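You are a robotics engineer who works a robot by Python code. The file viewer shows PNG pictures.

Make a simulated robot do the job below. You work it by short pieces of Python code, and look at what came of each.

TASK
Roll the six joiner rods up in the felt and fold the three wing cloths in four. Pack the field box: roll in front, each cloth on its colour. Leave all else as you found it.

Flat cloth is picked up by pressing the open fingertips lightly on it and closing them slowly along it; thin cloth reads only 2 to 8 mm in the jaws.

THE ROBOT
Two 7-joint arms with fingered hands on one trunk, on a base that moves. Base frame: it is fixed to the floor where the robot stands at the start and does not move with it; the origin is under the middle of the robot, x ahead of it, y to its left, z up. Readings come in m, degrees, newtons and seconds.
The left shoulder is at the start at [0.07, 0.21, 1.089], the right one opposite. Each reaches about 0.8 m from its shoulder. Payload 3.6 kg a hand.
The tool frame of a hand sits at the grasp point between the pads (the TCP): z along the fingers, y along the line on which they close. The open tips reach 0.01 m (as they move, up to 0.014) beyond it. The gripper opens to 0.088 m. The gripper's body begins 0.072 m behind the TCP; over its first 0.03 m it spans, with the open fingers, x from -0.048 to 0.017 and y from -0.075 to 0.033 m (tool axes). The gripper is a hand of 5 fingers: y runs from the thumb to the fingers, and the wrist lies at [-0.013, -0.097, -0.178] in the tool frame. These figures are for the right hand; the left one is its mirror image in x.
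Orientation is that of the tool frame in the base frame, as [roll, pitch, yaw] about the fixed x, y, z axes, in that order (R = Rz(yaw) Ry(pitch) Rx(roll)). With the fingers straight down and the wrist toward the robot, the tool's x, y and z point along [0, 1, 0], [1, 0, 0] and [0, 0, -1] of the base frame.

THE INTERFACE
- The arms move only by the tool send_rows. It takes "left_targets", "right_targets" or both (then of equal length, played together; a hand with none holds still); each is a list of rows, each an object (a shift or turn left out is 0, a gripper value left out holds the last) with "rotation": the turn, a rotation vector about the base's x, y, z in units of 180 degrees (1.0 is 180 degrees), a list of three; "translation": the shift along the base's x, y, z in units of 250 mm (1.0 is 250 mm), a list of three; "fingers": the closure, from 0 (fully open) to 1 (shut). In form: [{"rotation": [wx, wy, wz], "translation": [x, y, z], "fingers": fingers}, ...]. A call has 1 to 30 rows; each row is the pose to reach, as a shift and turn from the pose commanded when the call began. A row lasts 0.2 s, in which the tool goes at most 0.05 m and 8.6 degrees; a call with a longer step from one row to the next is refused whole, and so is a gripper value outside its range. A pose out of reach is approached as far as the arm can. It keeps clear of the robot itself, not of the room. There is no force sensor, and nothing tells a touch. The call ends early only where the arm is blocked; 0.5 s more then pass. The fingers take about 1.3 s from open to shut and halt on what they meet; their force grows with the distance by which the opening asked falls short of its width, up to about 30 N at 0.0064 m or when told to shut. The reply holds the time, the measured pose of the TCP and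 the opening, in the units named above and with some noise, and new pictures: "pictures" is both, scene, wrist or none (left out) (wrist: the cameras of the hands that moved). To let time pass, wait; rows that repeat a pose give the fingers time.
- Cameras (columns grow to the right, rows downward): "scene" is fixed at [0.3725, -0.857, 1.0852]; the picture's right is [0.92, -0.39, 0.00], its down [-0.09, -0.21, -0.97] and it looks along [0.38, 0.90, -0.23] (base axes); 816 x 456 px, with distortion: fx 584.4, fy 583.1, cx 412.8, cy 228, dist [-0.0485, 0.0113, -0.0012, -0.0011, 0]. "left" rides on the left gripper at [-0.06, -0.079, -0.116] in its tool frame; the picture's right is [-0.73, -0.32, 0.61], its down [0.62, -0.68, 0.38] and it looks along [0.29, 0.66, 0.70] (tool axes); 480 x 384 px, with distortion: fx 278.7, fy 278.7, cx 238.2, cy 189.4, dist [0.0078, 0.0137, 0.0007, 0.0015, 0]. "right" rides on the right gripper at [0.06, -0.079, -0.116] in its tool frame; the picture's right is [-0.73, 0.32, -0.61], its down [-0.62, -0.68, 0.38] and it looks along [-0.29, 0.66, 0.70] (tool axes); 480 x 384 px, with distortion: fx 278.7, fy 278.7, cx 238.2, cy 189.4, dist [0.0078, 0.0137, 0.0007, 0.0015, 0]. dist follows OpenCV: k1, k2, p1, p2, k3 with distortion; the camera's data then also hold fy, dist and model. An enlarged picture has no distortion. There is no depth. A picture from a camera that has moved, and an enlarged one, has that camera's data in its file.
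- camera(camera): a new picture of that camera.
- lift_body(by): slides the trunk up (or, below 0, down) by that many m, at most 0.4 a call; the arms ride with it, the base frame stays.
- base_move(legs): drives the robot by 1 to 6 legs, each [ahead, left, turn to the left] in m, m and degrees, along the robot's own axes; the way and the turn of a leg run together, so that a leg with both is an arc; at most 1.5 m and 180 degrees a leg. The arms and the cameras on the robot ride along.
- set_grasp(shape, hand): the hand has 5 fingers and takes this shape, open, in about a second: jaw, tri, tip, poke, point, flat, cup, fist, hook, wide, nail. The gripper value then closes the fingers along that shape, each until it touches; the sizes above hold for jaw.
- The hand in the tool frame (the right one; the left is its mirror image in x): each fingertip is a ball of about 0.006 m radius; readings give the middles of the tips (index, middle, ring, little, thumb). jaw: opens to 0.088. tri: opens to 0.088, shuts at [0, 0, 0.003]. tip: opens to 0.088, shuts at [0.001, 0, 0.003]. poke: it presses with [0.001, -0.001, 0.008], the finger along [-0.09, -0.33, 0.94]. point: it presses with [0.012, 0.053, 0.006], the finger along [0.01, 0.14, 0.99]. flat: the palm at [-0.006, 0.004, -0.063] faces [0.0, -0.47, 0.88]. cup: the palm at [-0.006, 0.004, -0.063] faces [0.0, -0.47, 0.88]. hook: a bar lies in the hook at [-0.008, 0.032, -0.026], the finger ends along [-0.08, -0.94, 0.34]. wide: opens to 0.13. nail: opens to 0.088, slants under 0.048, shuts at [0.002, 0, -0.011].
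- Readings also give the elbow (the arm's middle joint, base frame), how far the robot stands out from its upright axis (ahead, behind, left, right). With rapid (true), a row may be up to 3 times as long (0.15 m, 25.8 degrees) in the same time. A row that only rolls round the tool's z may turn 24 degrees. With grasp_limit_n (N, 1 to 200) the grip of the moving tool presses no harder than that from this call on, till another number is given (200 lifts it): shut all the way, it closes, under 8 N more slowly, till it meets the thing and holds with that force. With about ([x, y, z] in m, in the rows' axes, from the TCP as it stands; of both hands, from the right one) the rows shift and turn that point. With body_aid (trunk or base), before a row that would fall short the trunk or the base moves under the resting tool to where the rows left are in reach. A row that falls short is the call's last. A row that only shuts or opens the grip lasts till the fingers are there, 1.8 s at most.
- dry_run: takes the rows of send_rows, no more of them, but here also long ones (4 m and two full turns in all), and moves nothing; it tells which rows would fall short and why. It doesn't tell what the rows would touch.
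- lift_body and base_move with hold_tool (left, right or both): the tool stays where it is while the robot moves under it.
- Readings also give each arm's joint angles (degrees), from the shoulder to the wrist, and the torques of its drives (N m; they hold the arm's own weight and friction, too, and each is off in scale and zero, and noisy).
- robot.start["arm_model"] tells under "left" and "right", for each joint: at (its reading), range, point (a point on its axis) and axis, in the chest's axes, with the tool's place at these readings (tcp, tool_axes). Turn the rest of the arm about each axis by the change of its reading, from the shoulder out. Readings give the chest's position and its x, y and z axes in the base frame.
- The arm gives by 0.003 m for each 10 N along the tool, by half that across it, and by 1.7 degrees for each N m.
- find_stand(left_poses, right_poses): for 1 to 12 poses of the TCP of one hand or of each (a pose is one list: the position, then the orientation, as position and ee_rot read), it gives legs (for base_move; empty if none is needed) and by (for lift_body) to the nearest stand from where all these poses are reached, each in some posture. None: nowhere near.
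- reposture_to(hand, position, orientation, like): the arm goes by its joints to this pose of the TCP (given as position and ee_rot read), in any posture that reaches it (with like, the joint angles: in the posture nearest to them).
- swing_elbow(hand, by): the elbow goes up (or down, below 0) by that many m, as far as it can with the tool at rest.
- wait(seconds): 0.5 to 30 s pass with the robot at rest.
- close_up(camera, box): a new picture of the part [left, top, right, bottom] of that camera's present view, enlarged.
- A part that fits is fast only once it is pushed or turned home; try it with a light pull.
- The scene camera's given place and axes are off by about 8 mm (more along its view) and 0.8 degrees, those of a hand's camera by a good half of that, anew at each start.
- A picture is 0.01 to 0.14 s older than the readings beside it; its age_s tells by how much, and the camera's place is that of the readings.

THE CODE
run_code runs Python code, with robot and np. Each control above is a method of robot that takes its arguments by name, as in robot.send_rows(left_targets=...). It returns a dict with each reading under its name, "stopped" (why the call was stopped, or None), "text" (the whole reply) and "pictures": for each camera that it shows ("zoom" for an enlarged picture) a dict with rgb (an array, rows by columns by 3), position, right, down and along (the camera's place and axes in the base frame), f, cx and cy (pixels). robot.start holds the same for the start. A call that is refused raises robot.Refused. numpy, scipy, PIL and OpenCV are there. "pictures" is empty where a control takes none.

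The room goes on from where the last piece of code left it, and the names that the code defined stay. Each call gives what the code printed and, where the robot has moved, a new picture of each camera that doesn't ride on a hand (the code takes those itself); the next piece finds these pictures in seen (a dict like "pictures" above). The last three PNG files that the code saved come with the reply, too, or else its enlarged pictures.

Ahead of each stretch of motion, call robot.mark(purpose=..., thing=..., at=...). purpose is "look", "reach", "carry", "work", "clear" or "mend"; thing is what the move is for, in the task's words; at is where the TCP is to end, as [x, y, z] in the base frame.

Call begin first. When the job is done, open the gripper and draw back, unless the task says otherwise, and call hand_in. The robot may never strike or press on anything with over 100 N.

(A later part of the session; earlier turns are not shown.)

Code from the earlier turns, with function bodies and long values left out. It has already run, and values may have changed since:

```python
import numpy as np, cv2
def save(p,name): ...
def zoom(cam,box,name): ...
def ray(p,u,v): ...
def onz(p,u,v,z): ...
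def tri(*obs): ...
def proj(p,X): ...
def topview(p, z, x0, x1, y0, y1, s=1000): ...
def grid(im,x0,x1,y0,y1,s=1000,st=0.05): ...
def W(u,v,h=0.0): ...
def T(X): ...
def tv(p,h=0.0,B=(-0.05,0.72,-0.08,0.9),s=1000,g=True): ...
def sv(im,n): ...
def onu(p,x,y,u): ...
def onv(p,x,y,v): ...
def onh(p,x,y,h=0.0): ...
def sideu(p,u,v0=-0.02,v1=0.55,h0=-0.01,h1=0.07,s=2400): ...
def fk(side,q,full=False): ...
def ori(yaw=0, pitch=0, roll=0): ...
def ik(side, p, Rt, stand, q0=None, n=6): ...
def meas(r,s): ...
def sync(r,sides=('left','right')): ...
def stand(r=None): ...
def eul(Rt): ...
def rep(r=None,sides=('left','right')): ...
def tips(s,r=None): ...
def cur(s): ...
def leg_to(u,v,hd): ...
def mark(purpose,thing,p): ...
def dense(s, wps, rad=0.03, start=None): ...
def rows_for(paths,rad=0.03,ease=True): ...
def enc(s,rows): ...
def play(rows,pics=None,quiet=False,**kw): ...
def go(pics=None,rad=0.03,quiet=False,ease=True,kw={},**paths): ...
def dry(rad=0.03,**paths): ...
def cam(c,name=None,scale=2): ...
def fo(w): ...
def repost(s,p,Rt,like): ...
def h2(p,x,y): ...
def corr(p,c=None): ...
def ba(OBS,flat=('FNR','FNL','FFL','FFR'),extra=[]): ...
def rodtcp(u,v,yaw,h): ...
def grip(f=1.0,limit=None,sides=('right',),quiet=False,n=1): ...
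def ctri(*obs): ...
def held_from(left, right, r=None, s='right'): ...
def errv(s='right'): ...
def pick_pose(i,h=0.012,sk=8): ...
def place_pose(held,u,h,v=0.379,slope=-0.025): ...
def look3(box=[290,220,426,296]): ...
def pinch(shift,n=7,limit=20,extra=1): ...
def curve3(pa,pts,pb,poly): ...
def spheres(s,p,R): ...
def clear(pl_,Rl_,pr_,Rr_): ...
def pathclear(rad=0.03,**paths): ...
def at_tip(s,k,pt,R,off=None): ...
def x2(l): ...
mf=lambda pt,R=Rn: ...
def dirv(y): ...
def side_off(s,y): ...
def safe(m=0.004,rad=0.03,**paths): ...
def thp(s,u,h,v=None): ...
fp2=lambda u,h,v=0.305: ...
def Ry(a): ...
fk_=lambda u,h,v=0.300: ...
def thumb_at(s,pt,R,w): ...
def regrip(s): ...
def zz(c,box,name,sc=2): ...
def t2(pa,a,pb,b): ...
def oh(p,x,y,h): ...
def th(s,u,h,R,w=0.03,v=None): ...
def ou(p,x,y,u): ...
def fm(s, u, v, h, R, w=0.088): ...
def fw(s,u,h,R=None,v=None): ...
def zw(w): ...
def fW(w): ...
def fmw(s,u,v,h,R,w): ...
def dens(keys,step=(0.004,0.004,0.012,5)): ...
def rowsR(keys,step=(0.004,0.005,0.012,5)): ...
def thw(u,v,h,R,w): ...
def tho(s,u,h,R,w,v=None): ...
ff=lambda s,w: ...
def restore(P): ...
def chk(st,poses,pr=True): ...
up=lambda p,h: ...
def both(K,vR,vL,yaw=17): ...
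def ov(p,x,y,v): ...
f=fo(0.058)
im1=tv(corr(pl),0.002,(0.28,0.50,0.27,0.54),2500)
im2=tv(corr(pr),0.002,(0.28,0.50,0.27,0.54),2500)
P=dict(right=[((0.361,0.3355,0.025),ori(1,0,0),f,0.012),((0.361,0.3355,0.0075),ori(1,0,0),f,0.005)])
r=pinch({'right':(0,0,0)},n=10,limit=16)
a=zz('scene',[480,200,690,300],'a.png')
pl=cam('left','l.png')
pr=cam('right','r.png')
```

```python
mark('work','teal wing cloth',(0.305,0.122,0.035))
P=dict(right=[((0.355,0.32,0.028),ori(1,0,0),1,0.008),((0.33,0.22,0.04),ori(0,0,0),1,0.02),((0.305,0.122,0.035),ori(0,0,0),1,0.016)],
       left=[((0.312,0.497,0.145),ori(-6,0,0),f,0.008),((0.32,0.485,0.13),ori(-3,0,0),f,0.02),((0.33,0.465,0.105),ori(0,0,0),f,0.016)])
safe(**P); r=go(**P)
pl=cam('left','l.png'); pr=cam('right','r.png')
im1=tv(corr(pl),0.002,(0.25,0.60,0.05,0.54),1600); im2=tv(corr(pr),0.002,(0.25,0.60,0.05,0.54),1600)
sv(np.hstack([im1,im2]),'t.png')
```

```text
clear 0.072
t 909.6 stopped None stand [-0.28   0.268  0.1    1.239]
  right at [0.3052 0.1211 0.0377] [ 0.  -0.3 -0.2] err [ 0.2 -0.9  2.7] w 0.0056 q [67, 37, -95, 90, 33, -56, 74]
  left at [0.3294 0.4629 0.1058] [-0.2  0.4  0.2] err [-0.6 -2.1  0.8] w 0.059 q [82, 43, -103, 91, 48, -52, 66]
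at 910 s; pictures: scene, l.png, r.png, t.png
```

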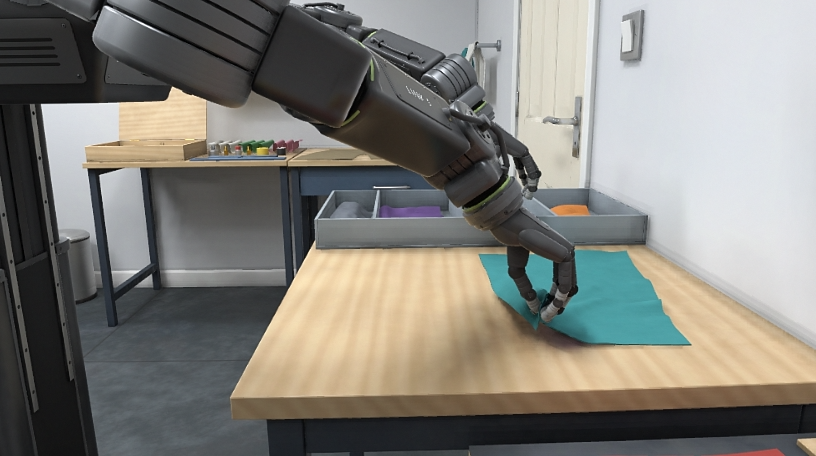

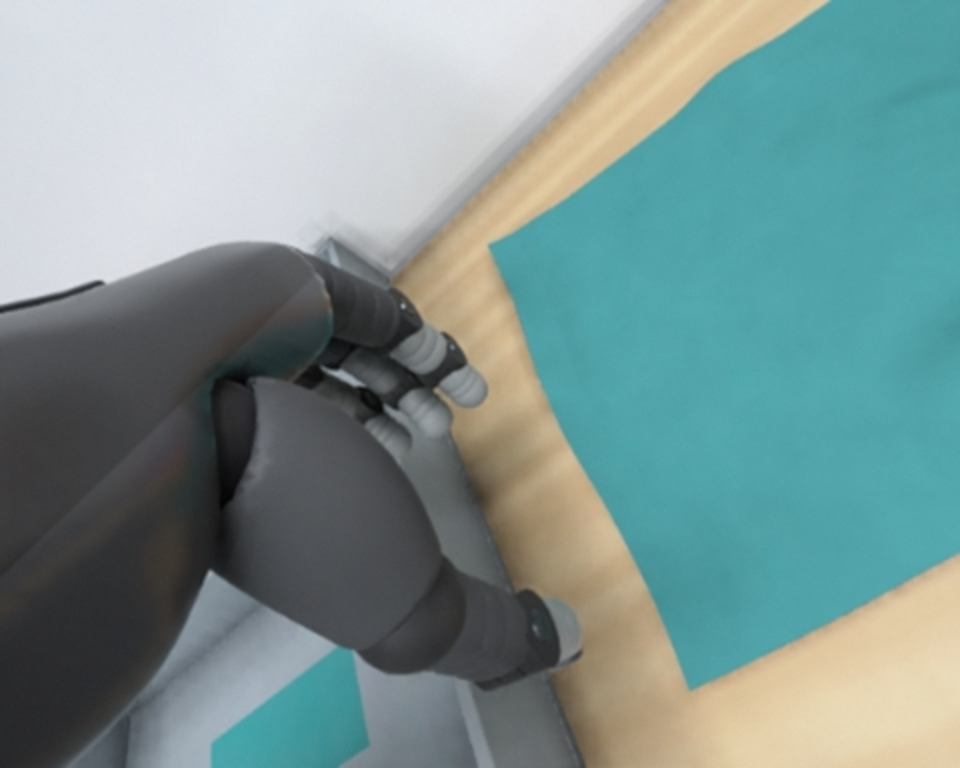

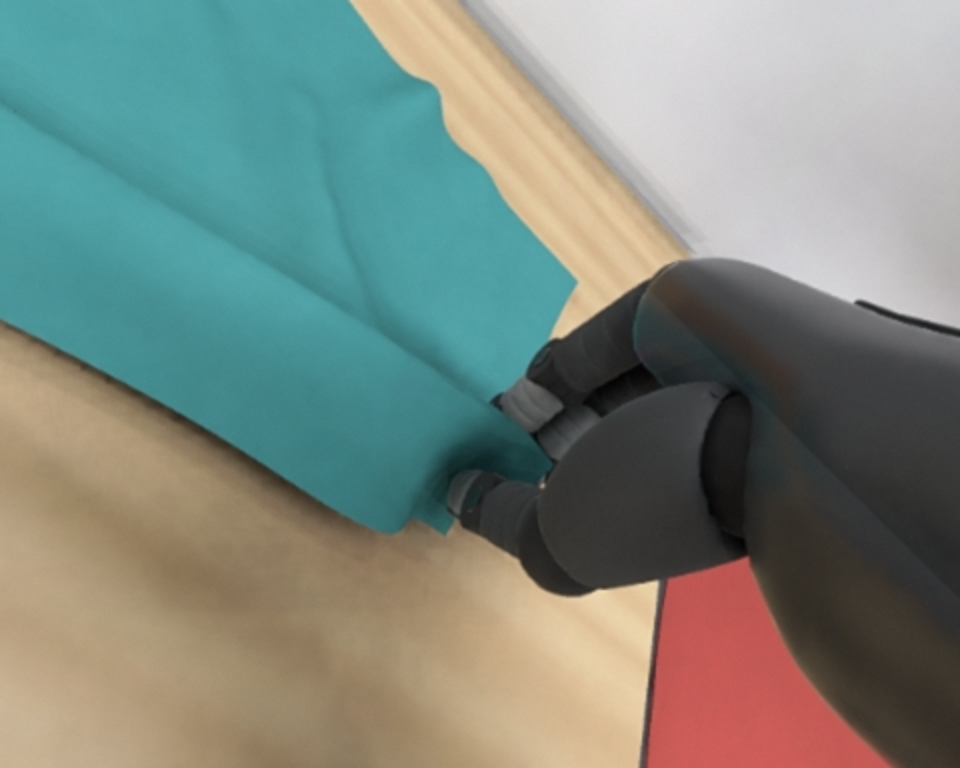

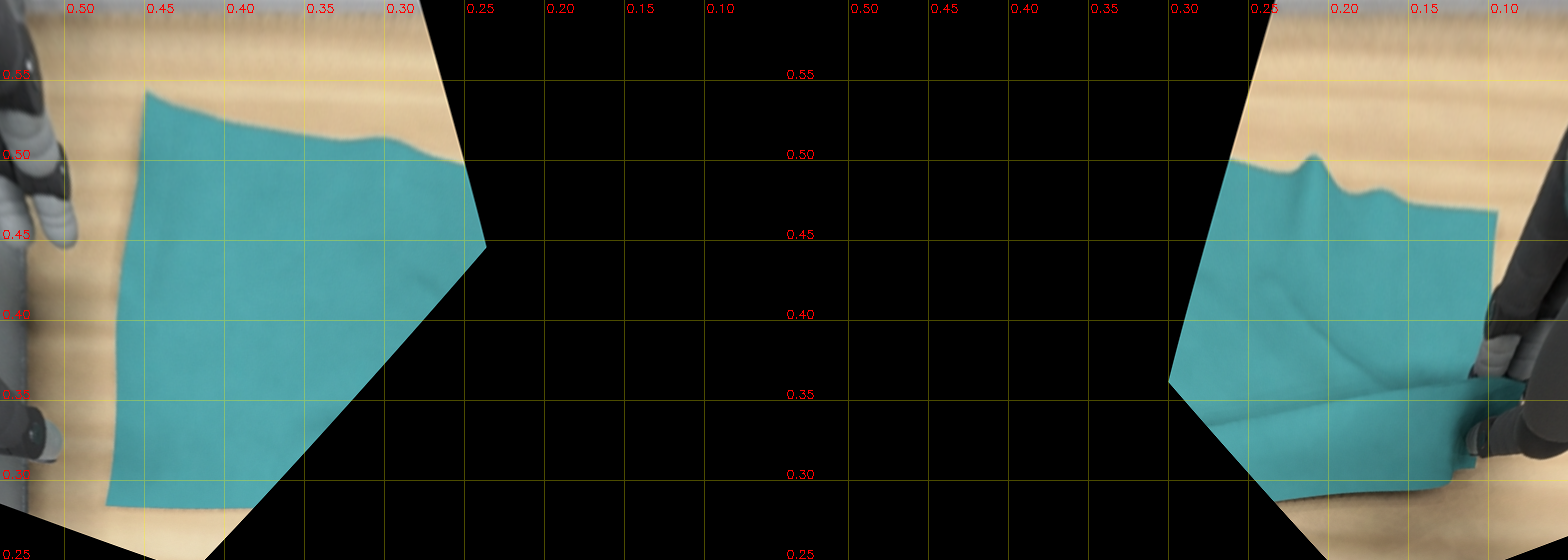

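```python
print(oh(pl,690,689,0.0015),oh(pl,640,570,0.0015))
mark('reach','teal wing cloth',(0.328,0.457,0.008))
P=dict(left=[((0.3285,0.459,0.03),ori(-2,0,0),f,0.016),((0.3285,0.4585,0.0072),ori(-2,0,0),f,0.005)])
safe(**P); r=go(**P); print(tips('left'))
r=pinch({'left':(0,0,0)},n=10,limit=16); print(tips('left'))
pl=cam('left','l.png'); pr=cam('right','r.png')
```

```text
[0.2842 0.4736 0.0015] [0.3258 0.468  0.0015]
clear 0.159
t 912.6 stopped None stand [-0.28   0.269  0.1    1.238]
  left at [0.3301 0.4581 0.01  ] [-1.8  0.   0.3] err [ 1.6 -0.4  2.8] w 0.0593 q [72, 37, -104, 80, 38, -42, 71]
[[0.3648 0.453  0.007 ]
 [0.3655 0.4657 0.008 ]
 [0.3657 0.4798 0.0108]
 [0.3677 0.4922 0.021 ]
 [0.2934 0.4592 0.0072]]
t 916.5 stopped None stand [-0.28   0.269  0.1    1.238]
  left at [0.33   0.4579 0.0104] [-1.8  0.1  0.2] err [ 1.5 -0.6  3.2] w 0.0103 q [72, 37, -104, 80, 39, -42, 71]
[[0.3415 0.4528 0.0073]
 [0.3403 0.4664 0.0077]
 [0.3372 0.4802 0.0112]
 [0.3383 0.4936 0.0206]
 [0.3295 0.4562 0.0115]]
at 917 s; pictures: scene, l.png, r.png
```

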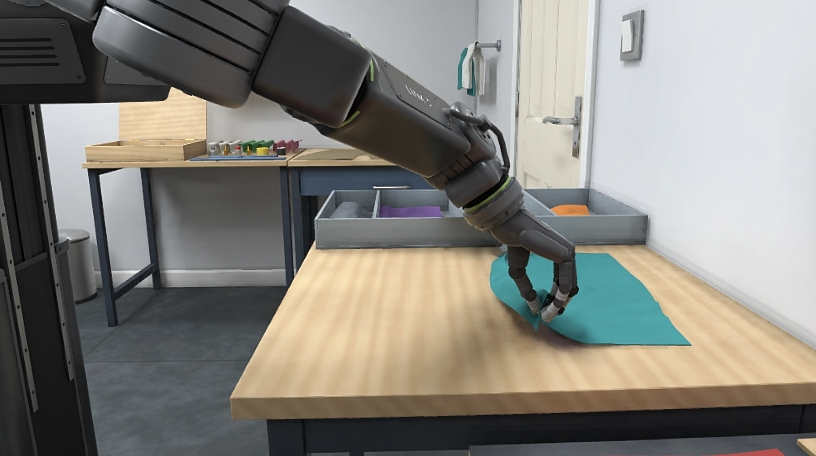

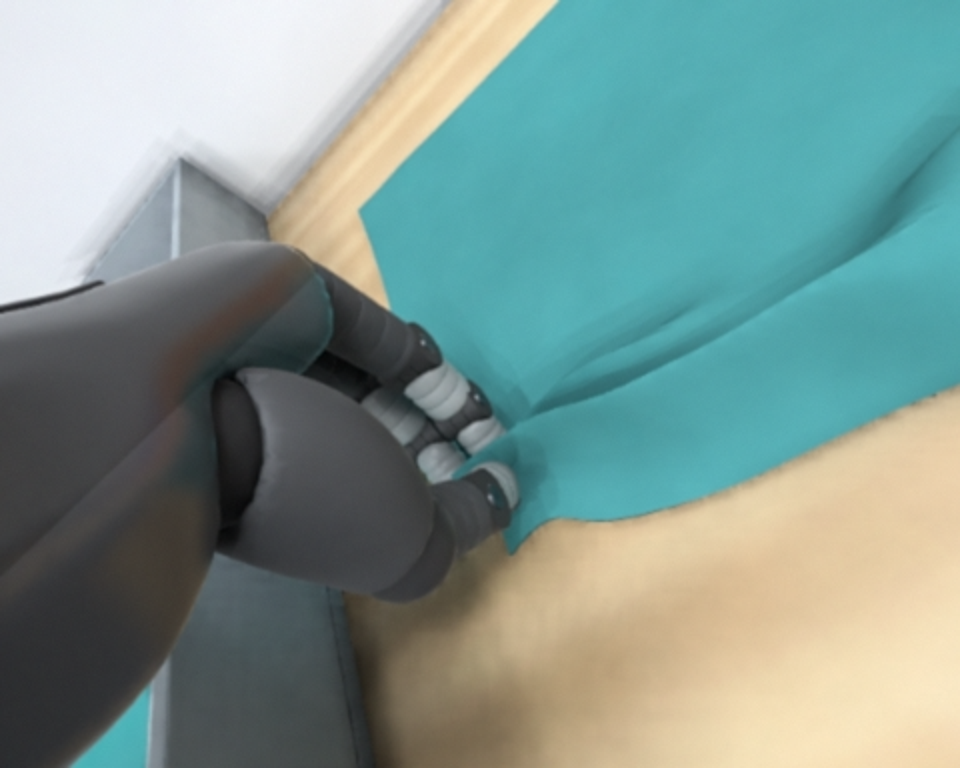

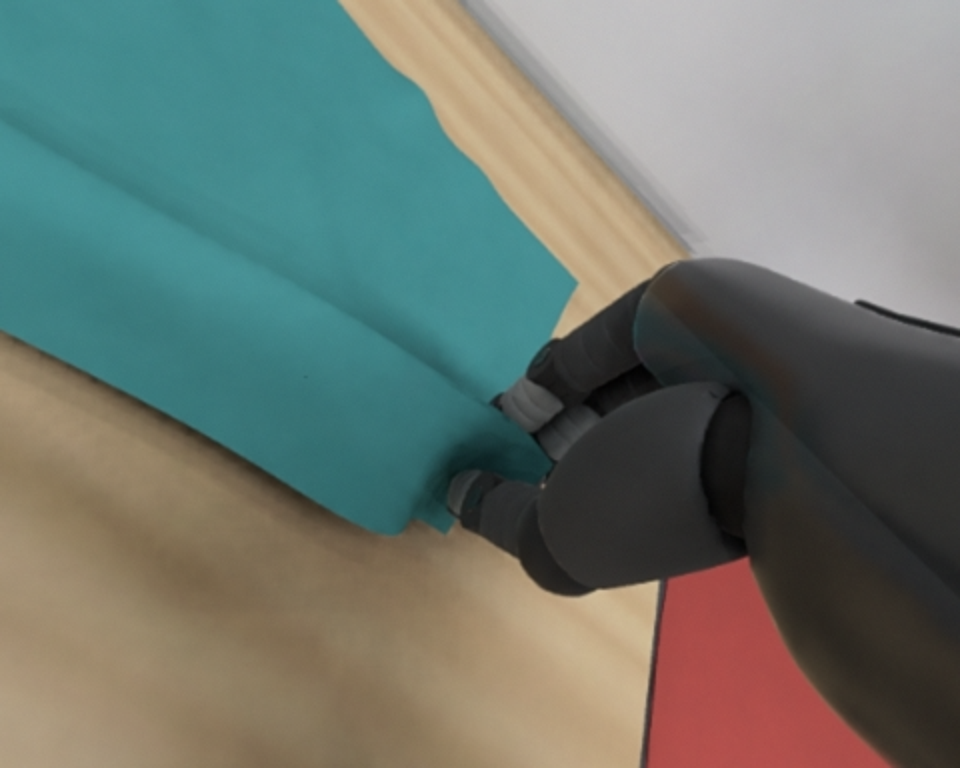

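```python
mark('work','teal wing cloth',(0.125,0.235,0.012))
P=dict(right=[((0.298,0.118,0.035),ori(0,0,0),1,0.007),((0.24,0.078,0.035),ori(0,0,0),1,0.018),((0.16,0.070,0.026),ori(0,0,0),1,0.018),((0.125,0.070,0.016),ori(0,0,0),1,0.010)],
       left=[((0.315,0.451,0.028),ori(-1,0,0),1,0.007),((0.24,0.411,0.033),ori(0,0,0),1,0.018),((0.16,0.403,0.026),ori(0,0,0),1,0.018),((0.125,0.403,0.016),ori(0,0,0),1,0.010)])
safe(**P); r=dry(**P); assert 'every row' in r['text']
r=go(**P)
pl=cam('left','l.png'); pr=cam('right','r.png')
im1=tv(corr(pl),0.002,(0.02,0.37,0.0,0.49),1600); im2=tv(corr(pr),0.002,(0.02,0.37,0.0,0.49),1600)
sv(np.hstack([im1,im2]),'t.png')
```

```text
clear 0.15
18 rows: every row is in reach
left fingertips at the last pose, as now bent (base frame): [[0.678, -0.043, 0.834], [0.683, -0.029, 0.834], [0.683, -0.014, 0.837], [0.69, -0.003, 0.847], [0.667, -0.035, 0.838]]
right fingertips at the last pose, as now bent (base frame): [[0.558, -0.344, 0.834], [0.549, -0.354, 0.836], [0.542, -0.367, 0.837], [0.538, -0.379, 0.848], [0.545, -0.341, 0.838]]
t 920.7 stopped None stand [-0.28   0.268  0.1    1.24 ]
  right at [0.125  0.0673 0.0169] [ 0.  -0.3 -0.2] err [ 0.  -2.7  0.9] w 0.0053 q [54, 60, -99, 126, 10, -65, 90]
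  left at [0.1251 0.4025 0.0177] [0.2 0.2 0.3] err [ 0.1 -0.5  1.7] w 0.0045 q [62, 47, -107, 124, 12, -74, 98]
at 921 s; pictures: scene, l.png, r.png, t.png
```

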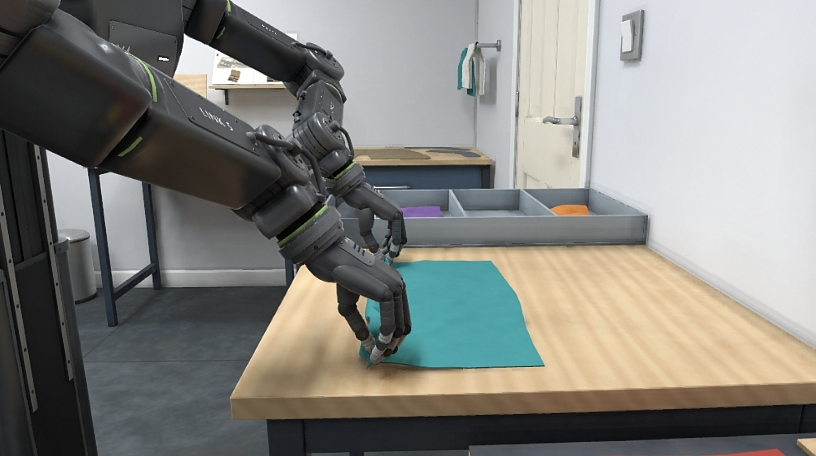

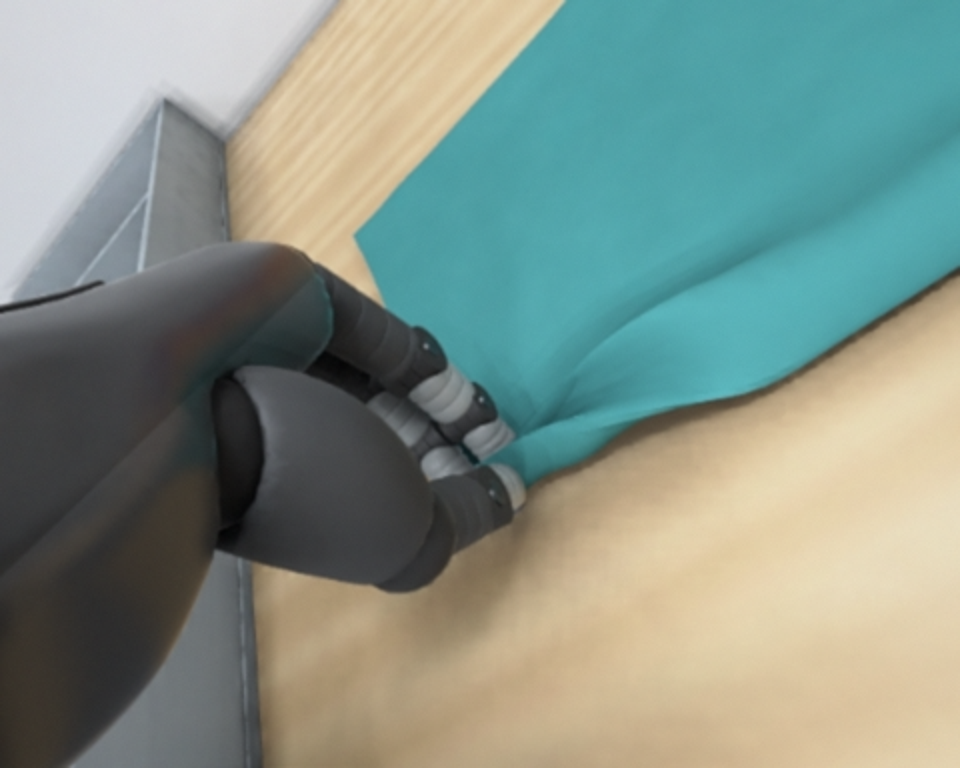

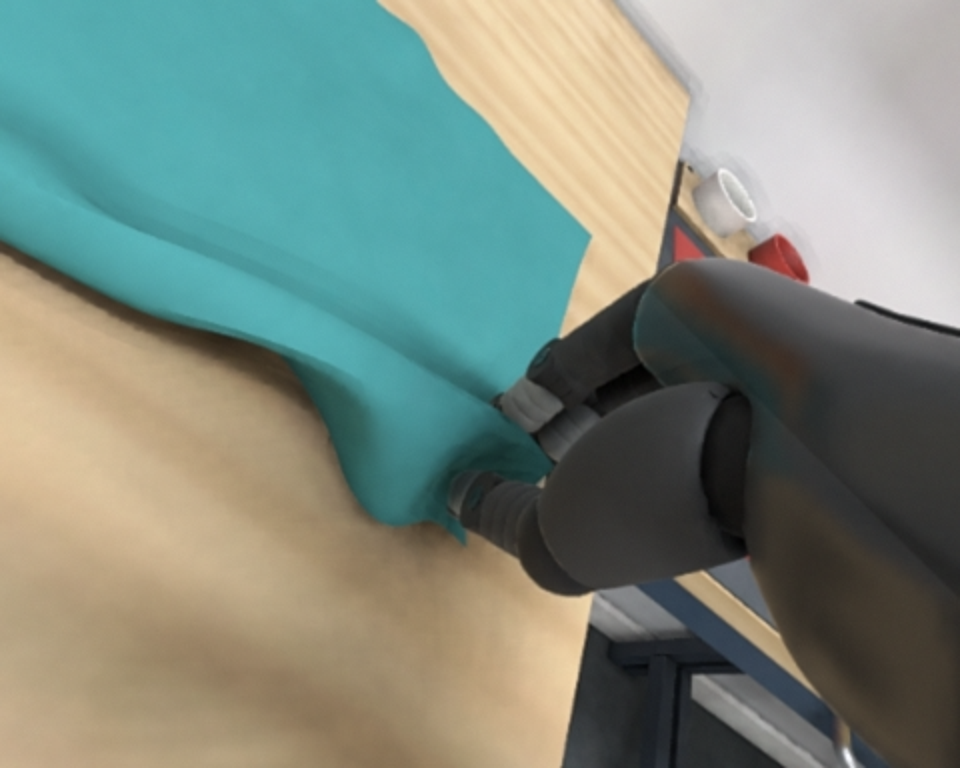

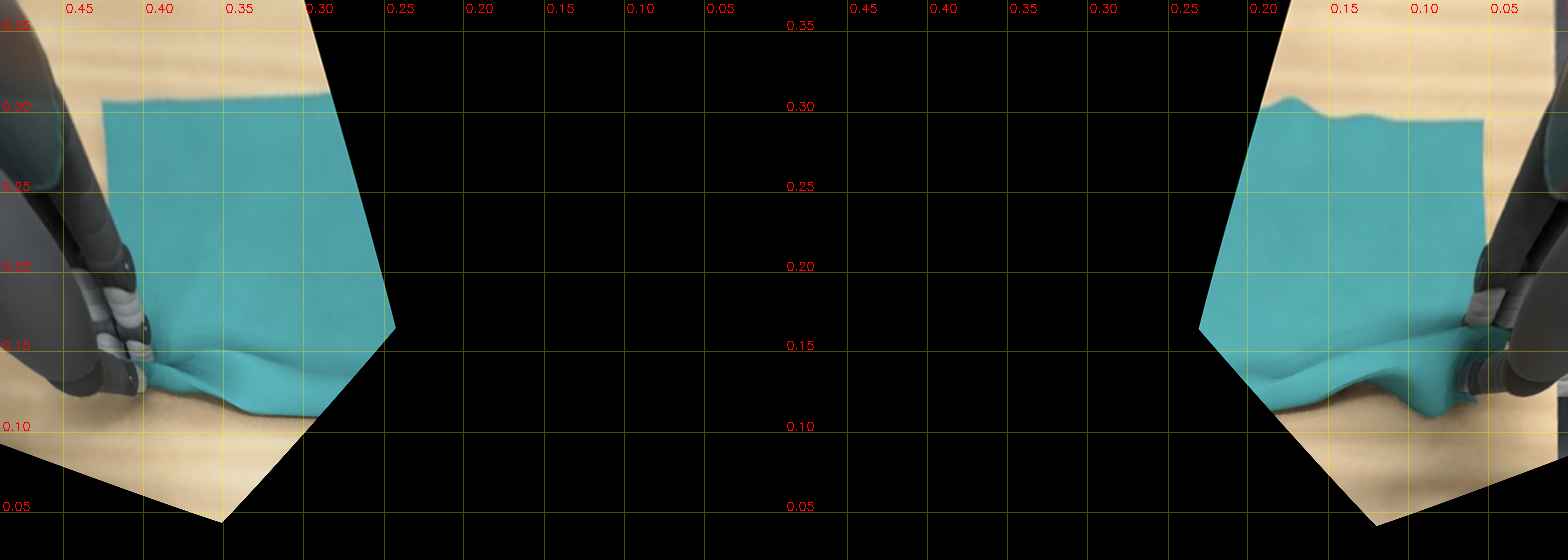

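```python
mark('mend','teal wing cloth',(0.145,0.236,0.07))
P=dict(right=[((0.132,0.070,0.04),ori(0,-4,0),1,0.010),((0.145,0.070,0.072),ori(0,-10,0),1,0.010)],
       left=[((0.132,0.403,0.04),ori(0,-4,0),1,0.010),((0.145,0.403,0.072),ori(0,-10,0),1,0.010)])
safe(**P); r=go(**P)
a=zz('scene',[320,220,560,380],'a.png'); pl=cam('left','l.png'); pr=cam('right','r.png')
```

```text
clear 0.151
t 922.6 stopped None stand [-0.28   0.268  0.1    1.24 ]
  right at [0.1442 0.0671 0.073 ] [ 0.1 -9.9  0. ] err [-0.8 -2.9  1. ] w 0.0053 q [57, 64, -97, 133, 4, -68, 92]
  left at [0.1452 0.4008 0.0731] [  0.1 -10.   -0.1] err [ 0.2 -2.2  1.1] w 0.0045 q [65, 49, -106, 131, 6, -80, 100]
at 925 s; pictures: scene, a.png, l.png, r.png
```

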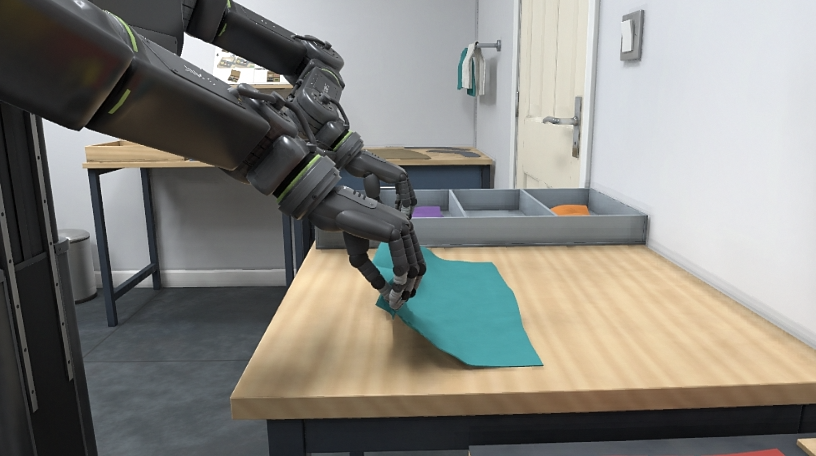

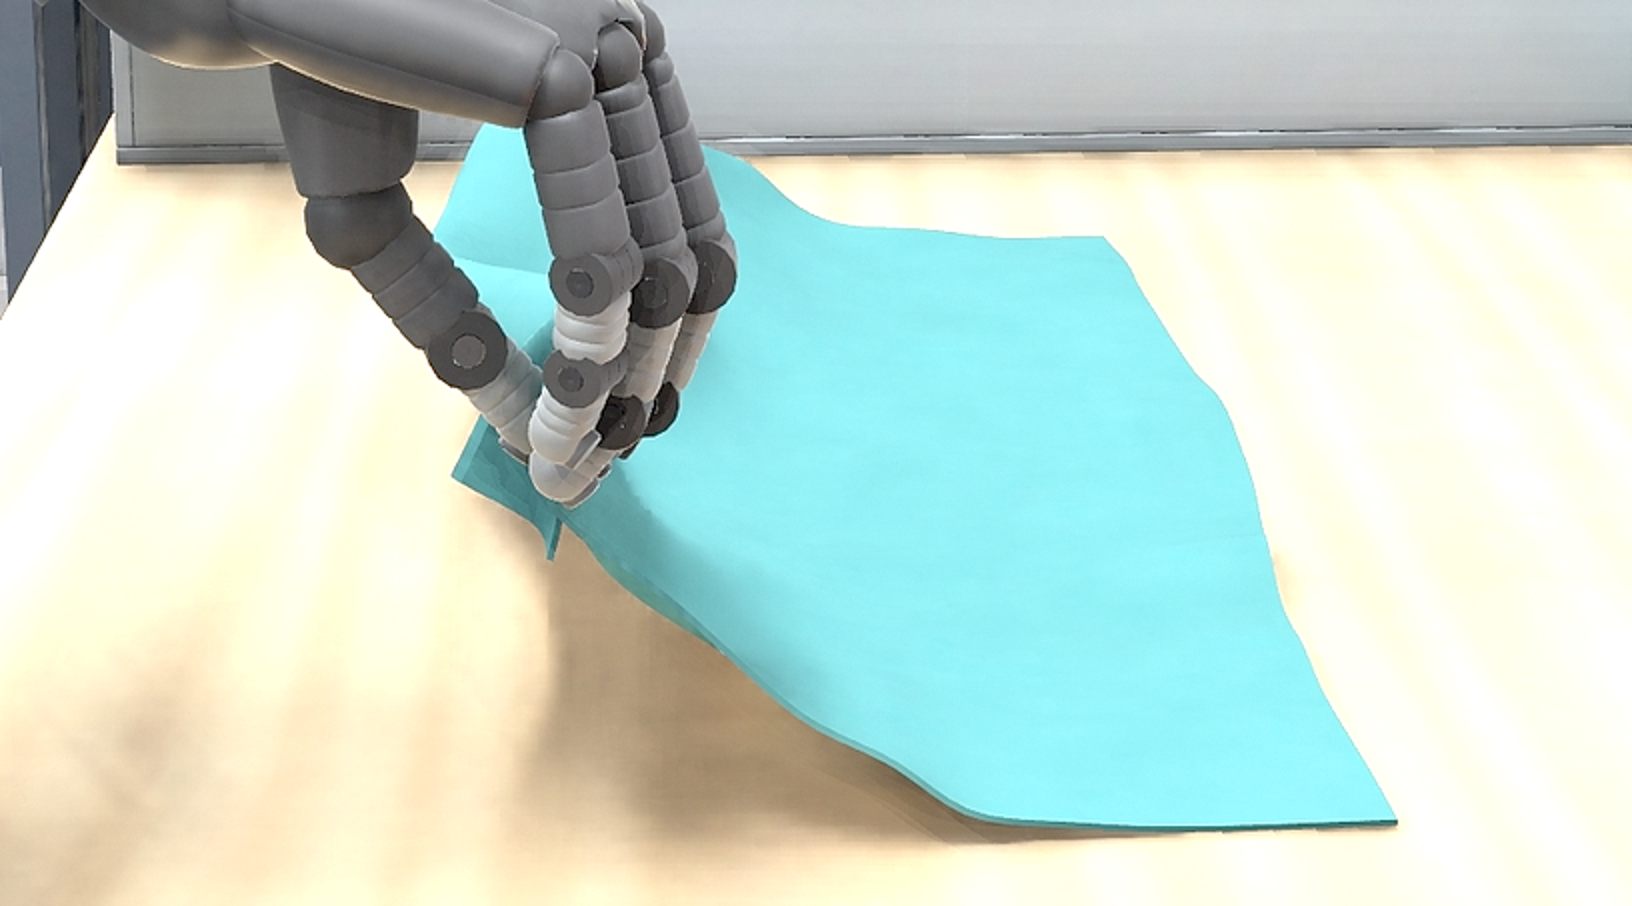

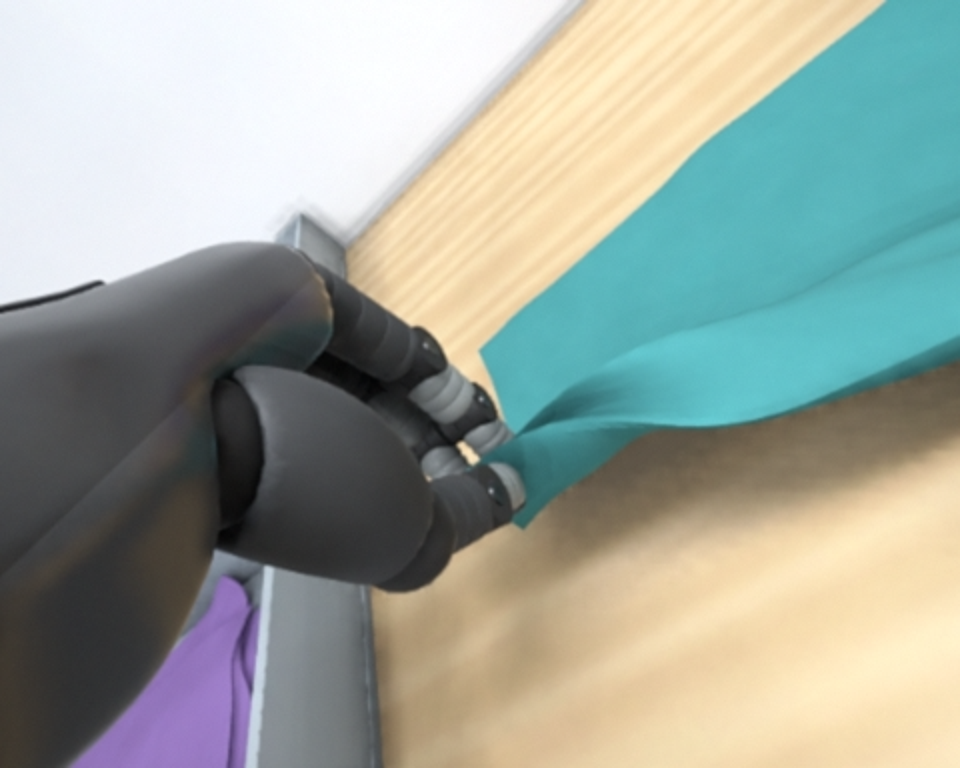

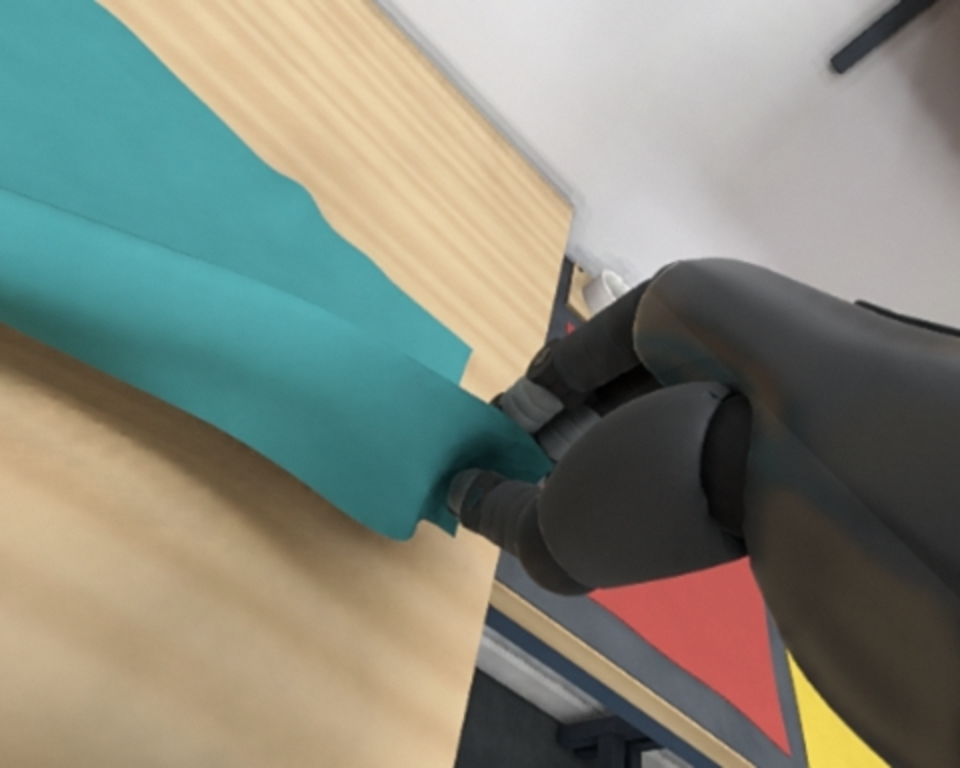

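```python
mark('work','teal wing cloth',(0.098,0.236,0.009))
K=[(0.125,0.055,2,0.010),(0.112,0.038,12,0.008),(0.124,0.020,9,0.006),(0.132,0.011,1,0.005)]
P=dict(right=[((u,0.071,h),ori(0,a_,0),1,s_) for u,h,a_,s_ in K],left=[((u,0.404,h),ori(0,a_,0),1,s_) for u,h,a_,s_ in K])
safe(**P); r=go(**P); print(tips('right'),tips('left'))
a=zz('scene',[320,220,560,380],'a.png'); pl=cam('left','l.png'); pr=cam('right','r.png')
```

```text
clear 0.151
t 928.3 stopped None stand [-0.28   0.268  0.1    1.24 ]
  right at [0.1319 0.0683 0.0123] [0.1 0.9 0.2] err [-0.1 -2.7  1.3] w 0.0053 q [55, 60, -99, 124, 12, -63, 89]
  left at [0.1325 0.4027 0.0123] [0.1 1.  0.1] err [ 0.5 -1.3  1.3] w 0.0045 q [63, 47, -108, 122, 14, -72, 98]
[[0.1437 0.072  0.0086]
 [0.1387 0.059  0.0096]
 [0.1357 0.0453 0.0118]
 [0.138  0.0322 0.0224]
 [0.1309 0.0696 0.0125]] [[0.144  0.397  0.0084]
 [0.1423 0.4115 0.0081]
 [0.1355 0.4253 0.0122]
 [0.1382 0.4385 0.0212]
 [0.1308 0.3997 0.0121]]
at 928 s; pictures: scene, a.png, l.png, r.png
```

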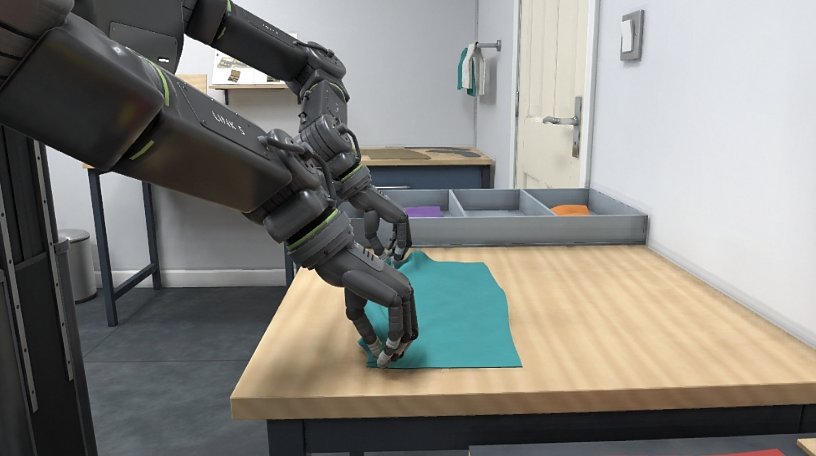

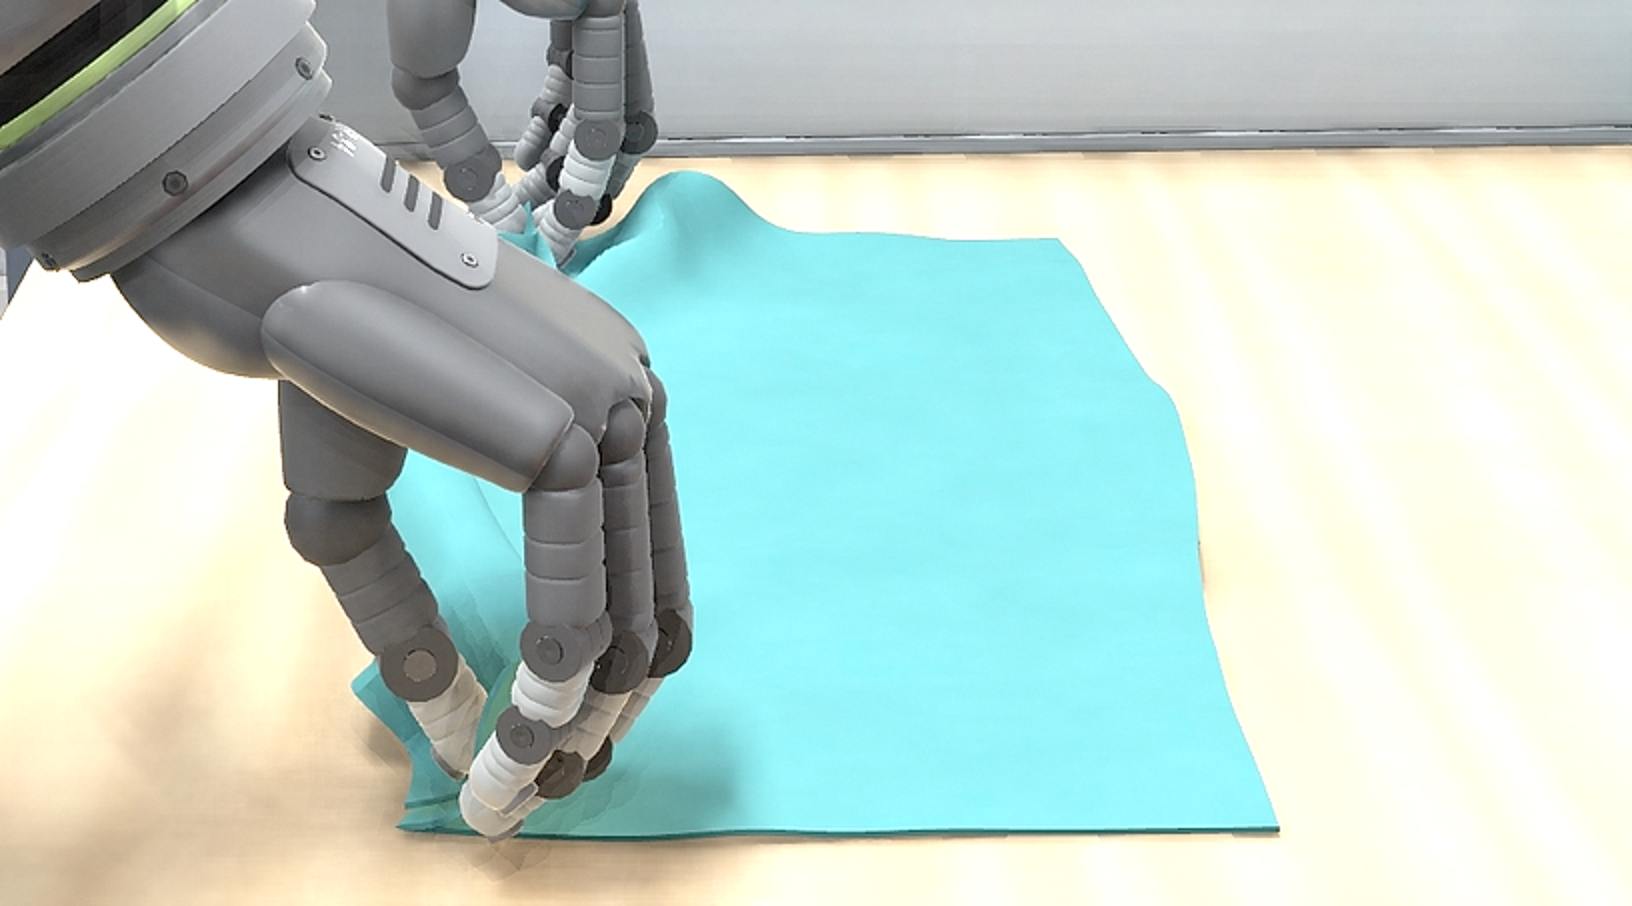

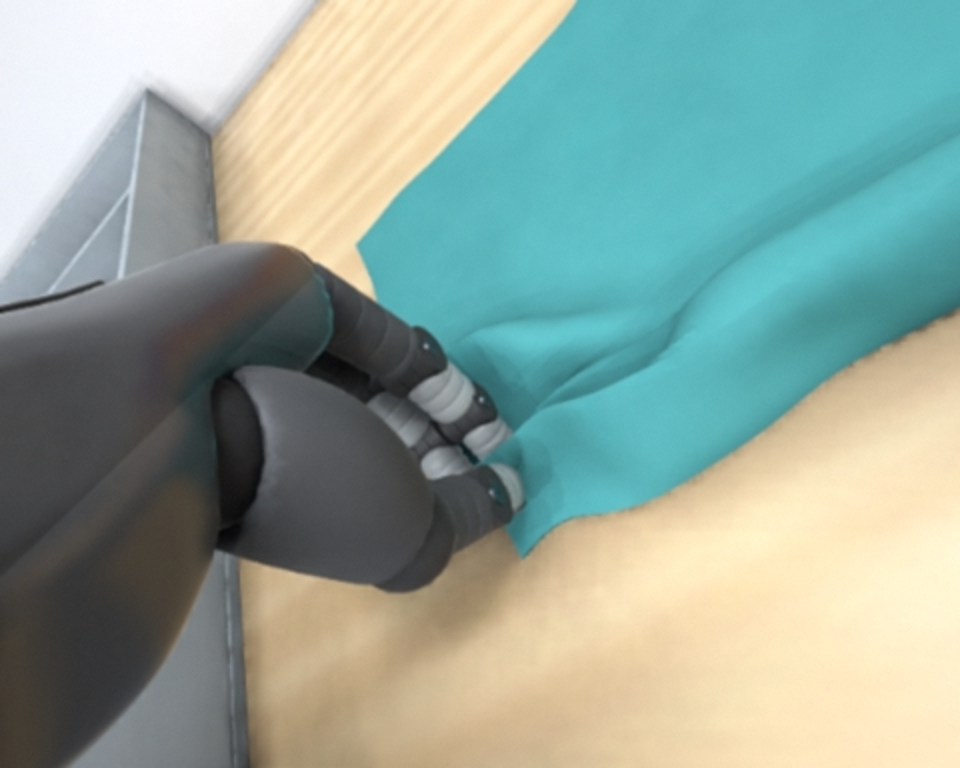

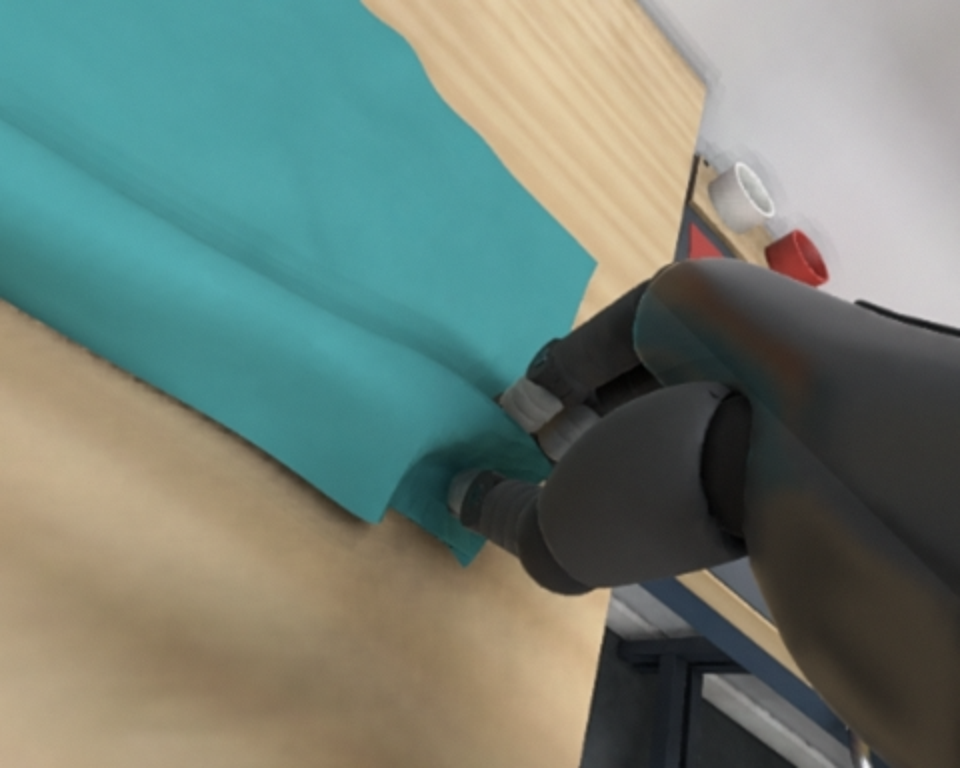

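```python
rows={}
n=10
for s,v in (('right',0.071),('left',0.404)):
    rw=[(np.array((0.132,v,0.0085)),ori(0,0,0),1.0),(np.array((0.132,v,0.0072)),ori(0,-1,0),1.0)]
    for i in range(1,n+1):
        t=i/n
        rw.append((np.array((0.132-0.031*t,v,0.0072+0.0022*t)),ori(0,-1-3*t,0),1+(fo(0.066)-1)*t))
    rw+=[rw[-1]]*2
    rows[s]=rw
r=play(rows); print(tips('right'),tips('left'))
a=zz('scene',[320,220,560,380],'a.png'); pl=cam('left','l.png'); pr=cam('right','r.png')
```

```text
t 931.7 stopped None stand [-0.28   0.269  0.1    1.239]
  right at [0.0996 0.0688 0.0113] [ 0.1 -4.   0.3] err [-1.4 -2.2  1.9] w 0.0668 q [49, 62, -100, 129, -1, -67, 95]
  left at [0.0984 0.4029 0.0119] [-0.  -3.6  0. ] err [-2.6 -1.1  2.5] w 0.0677 q [58, 48, -110, 128, 2, -78, 102]
[[0.1381 0.0742 0.0102]
 [0.1376 0.0601 0.0096]
 [0.1383 0.0464 0.0138]
 [0.1392 0.033  0.0262]
 [0.0567 0.0687 0.0063]] [[0.1362 0.3978 0.0108]
 [0.1371 0.4114 0.0117]
 [0.1385 0.4269 0.014 ]
 [0.1362 0.4388 0.0263]
 [0.0565 0.4034 0.0068]]
at 932 s; pictures: scene, a.png, l.png, r.png
```

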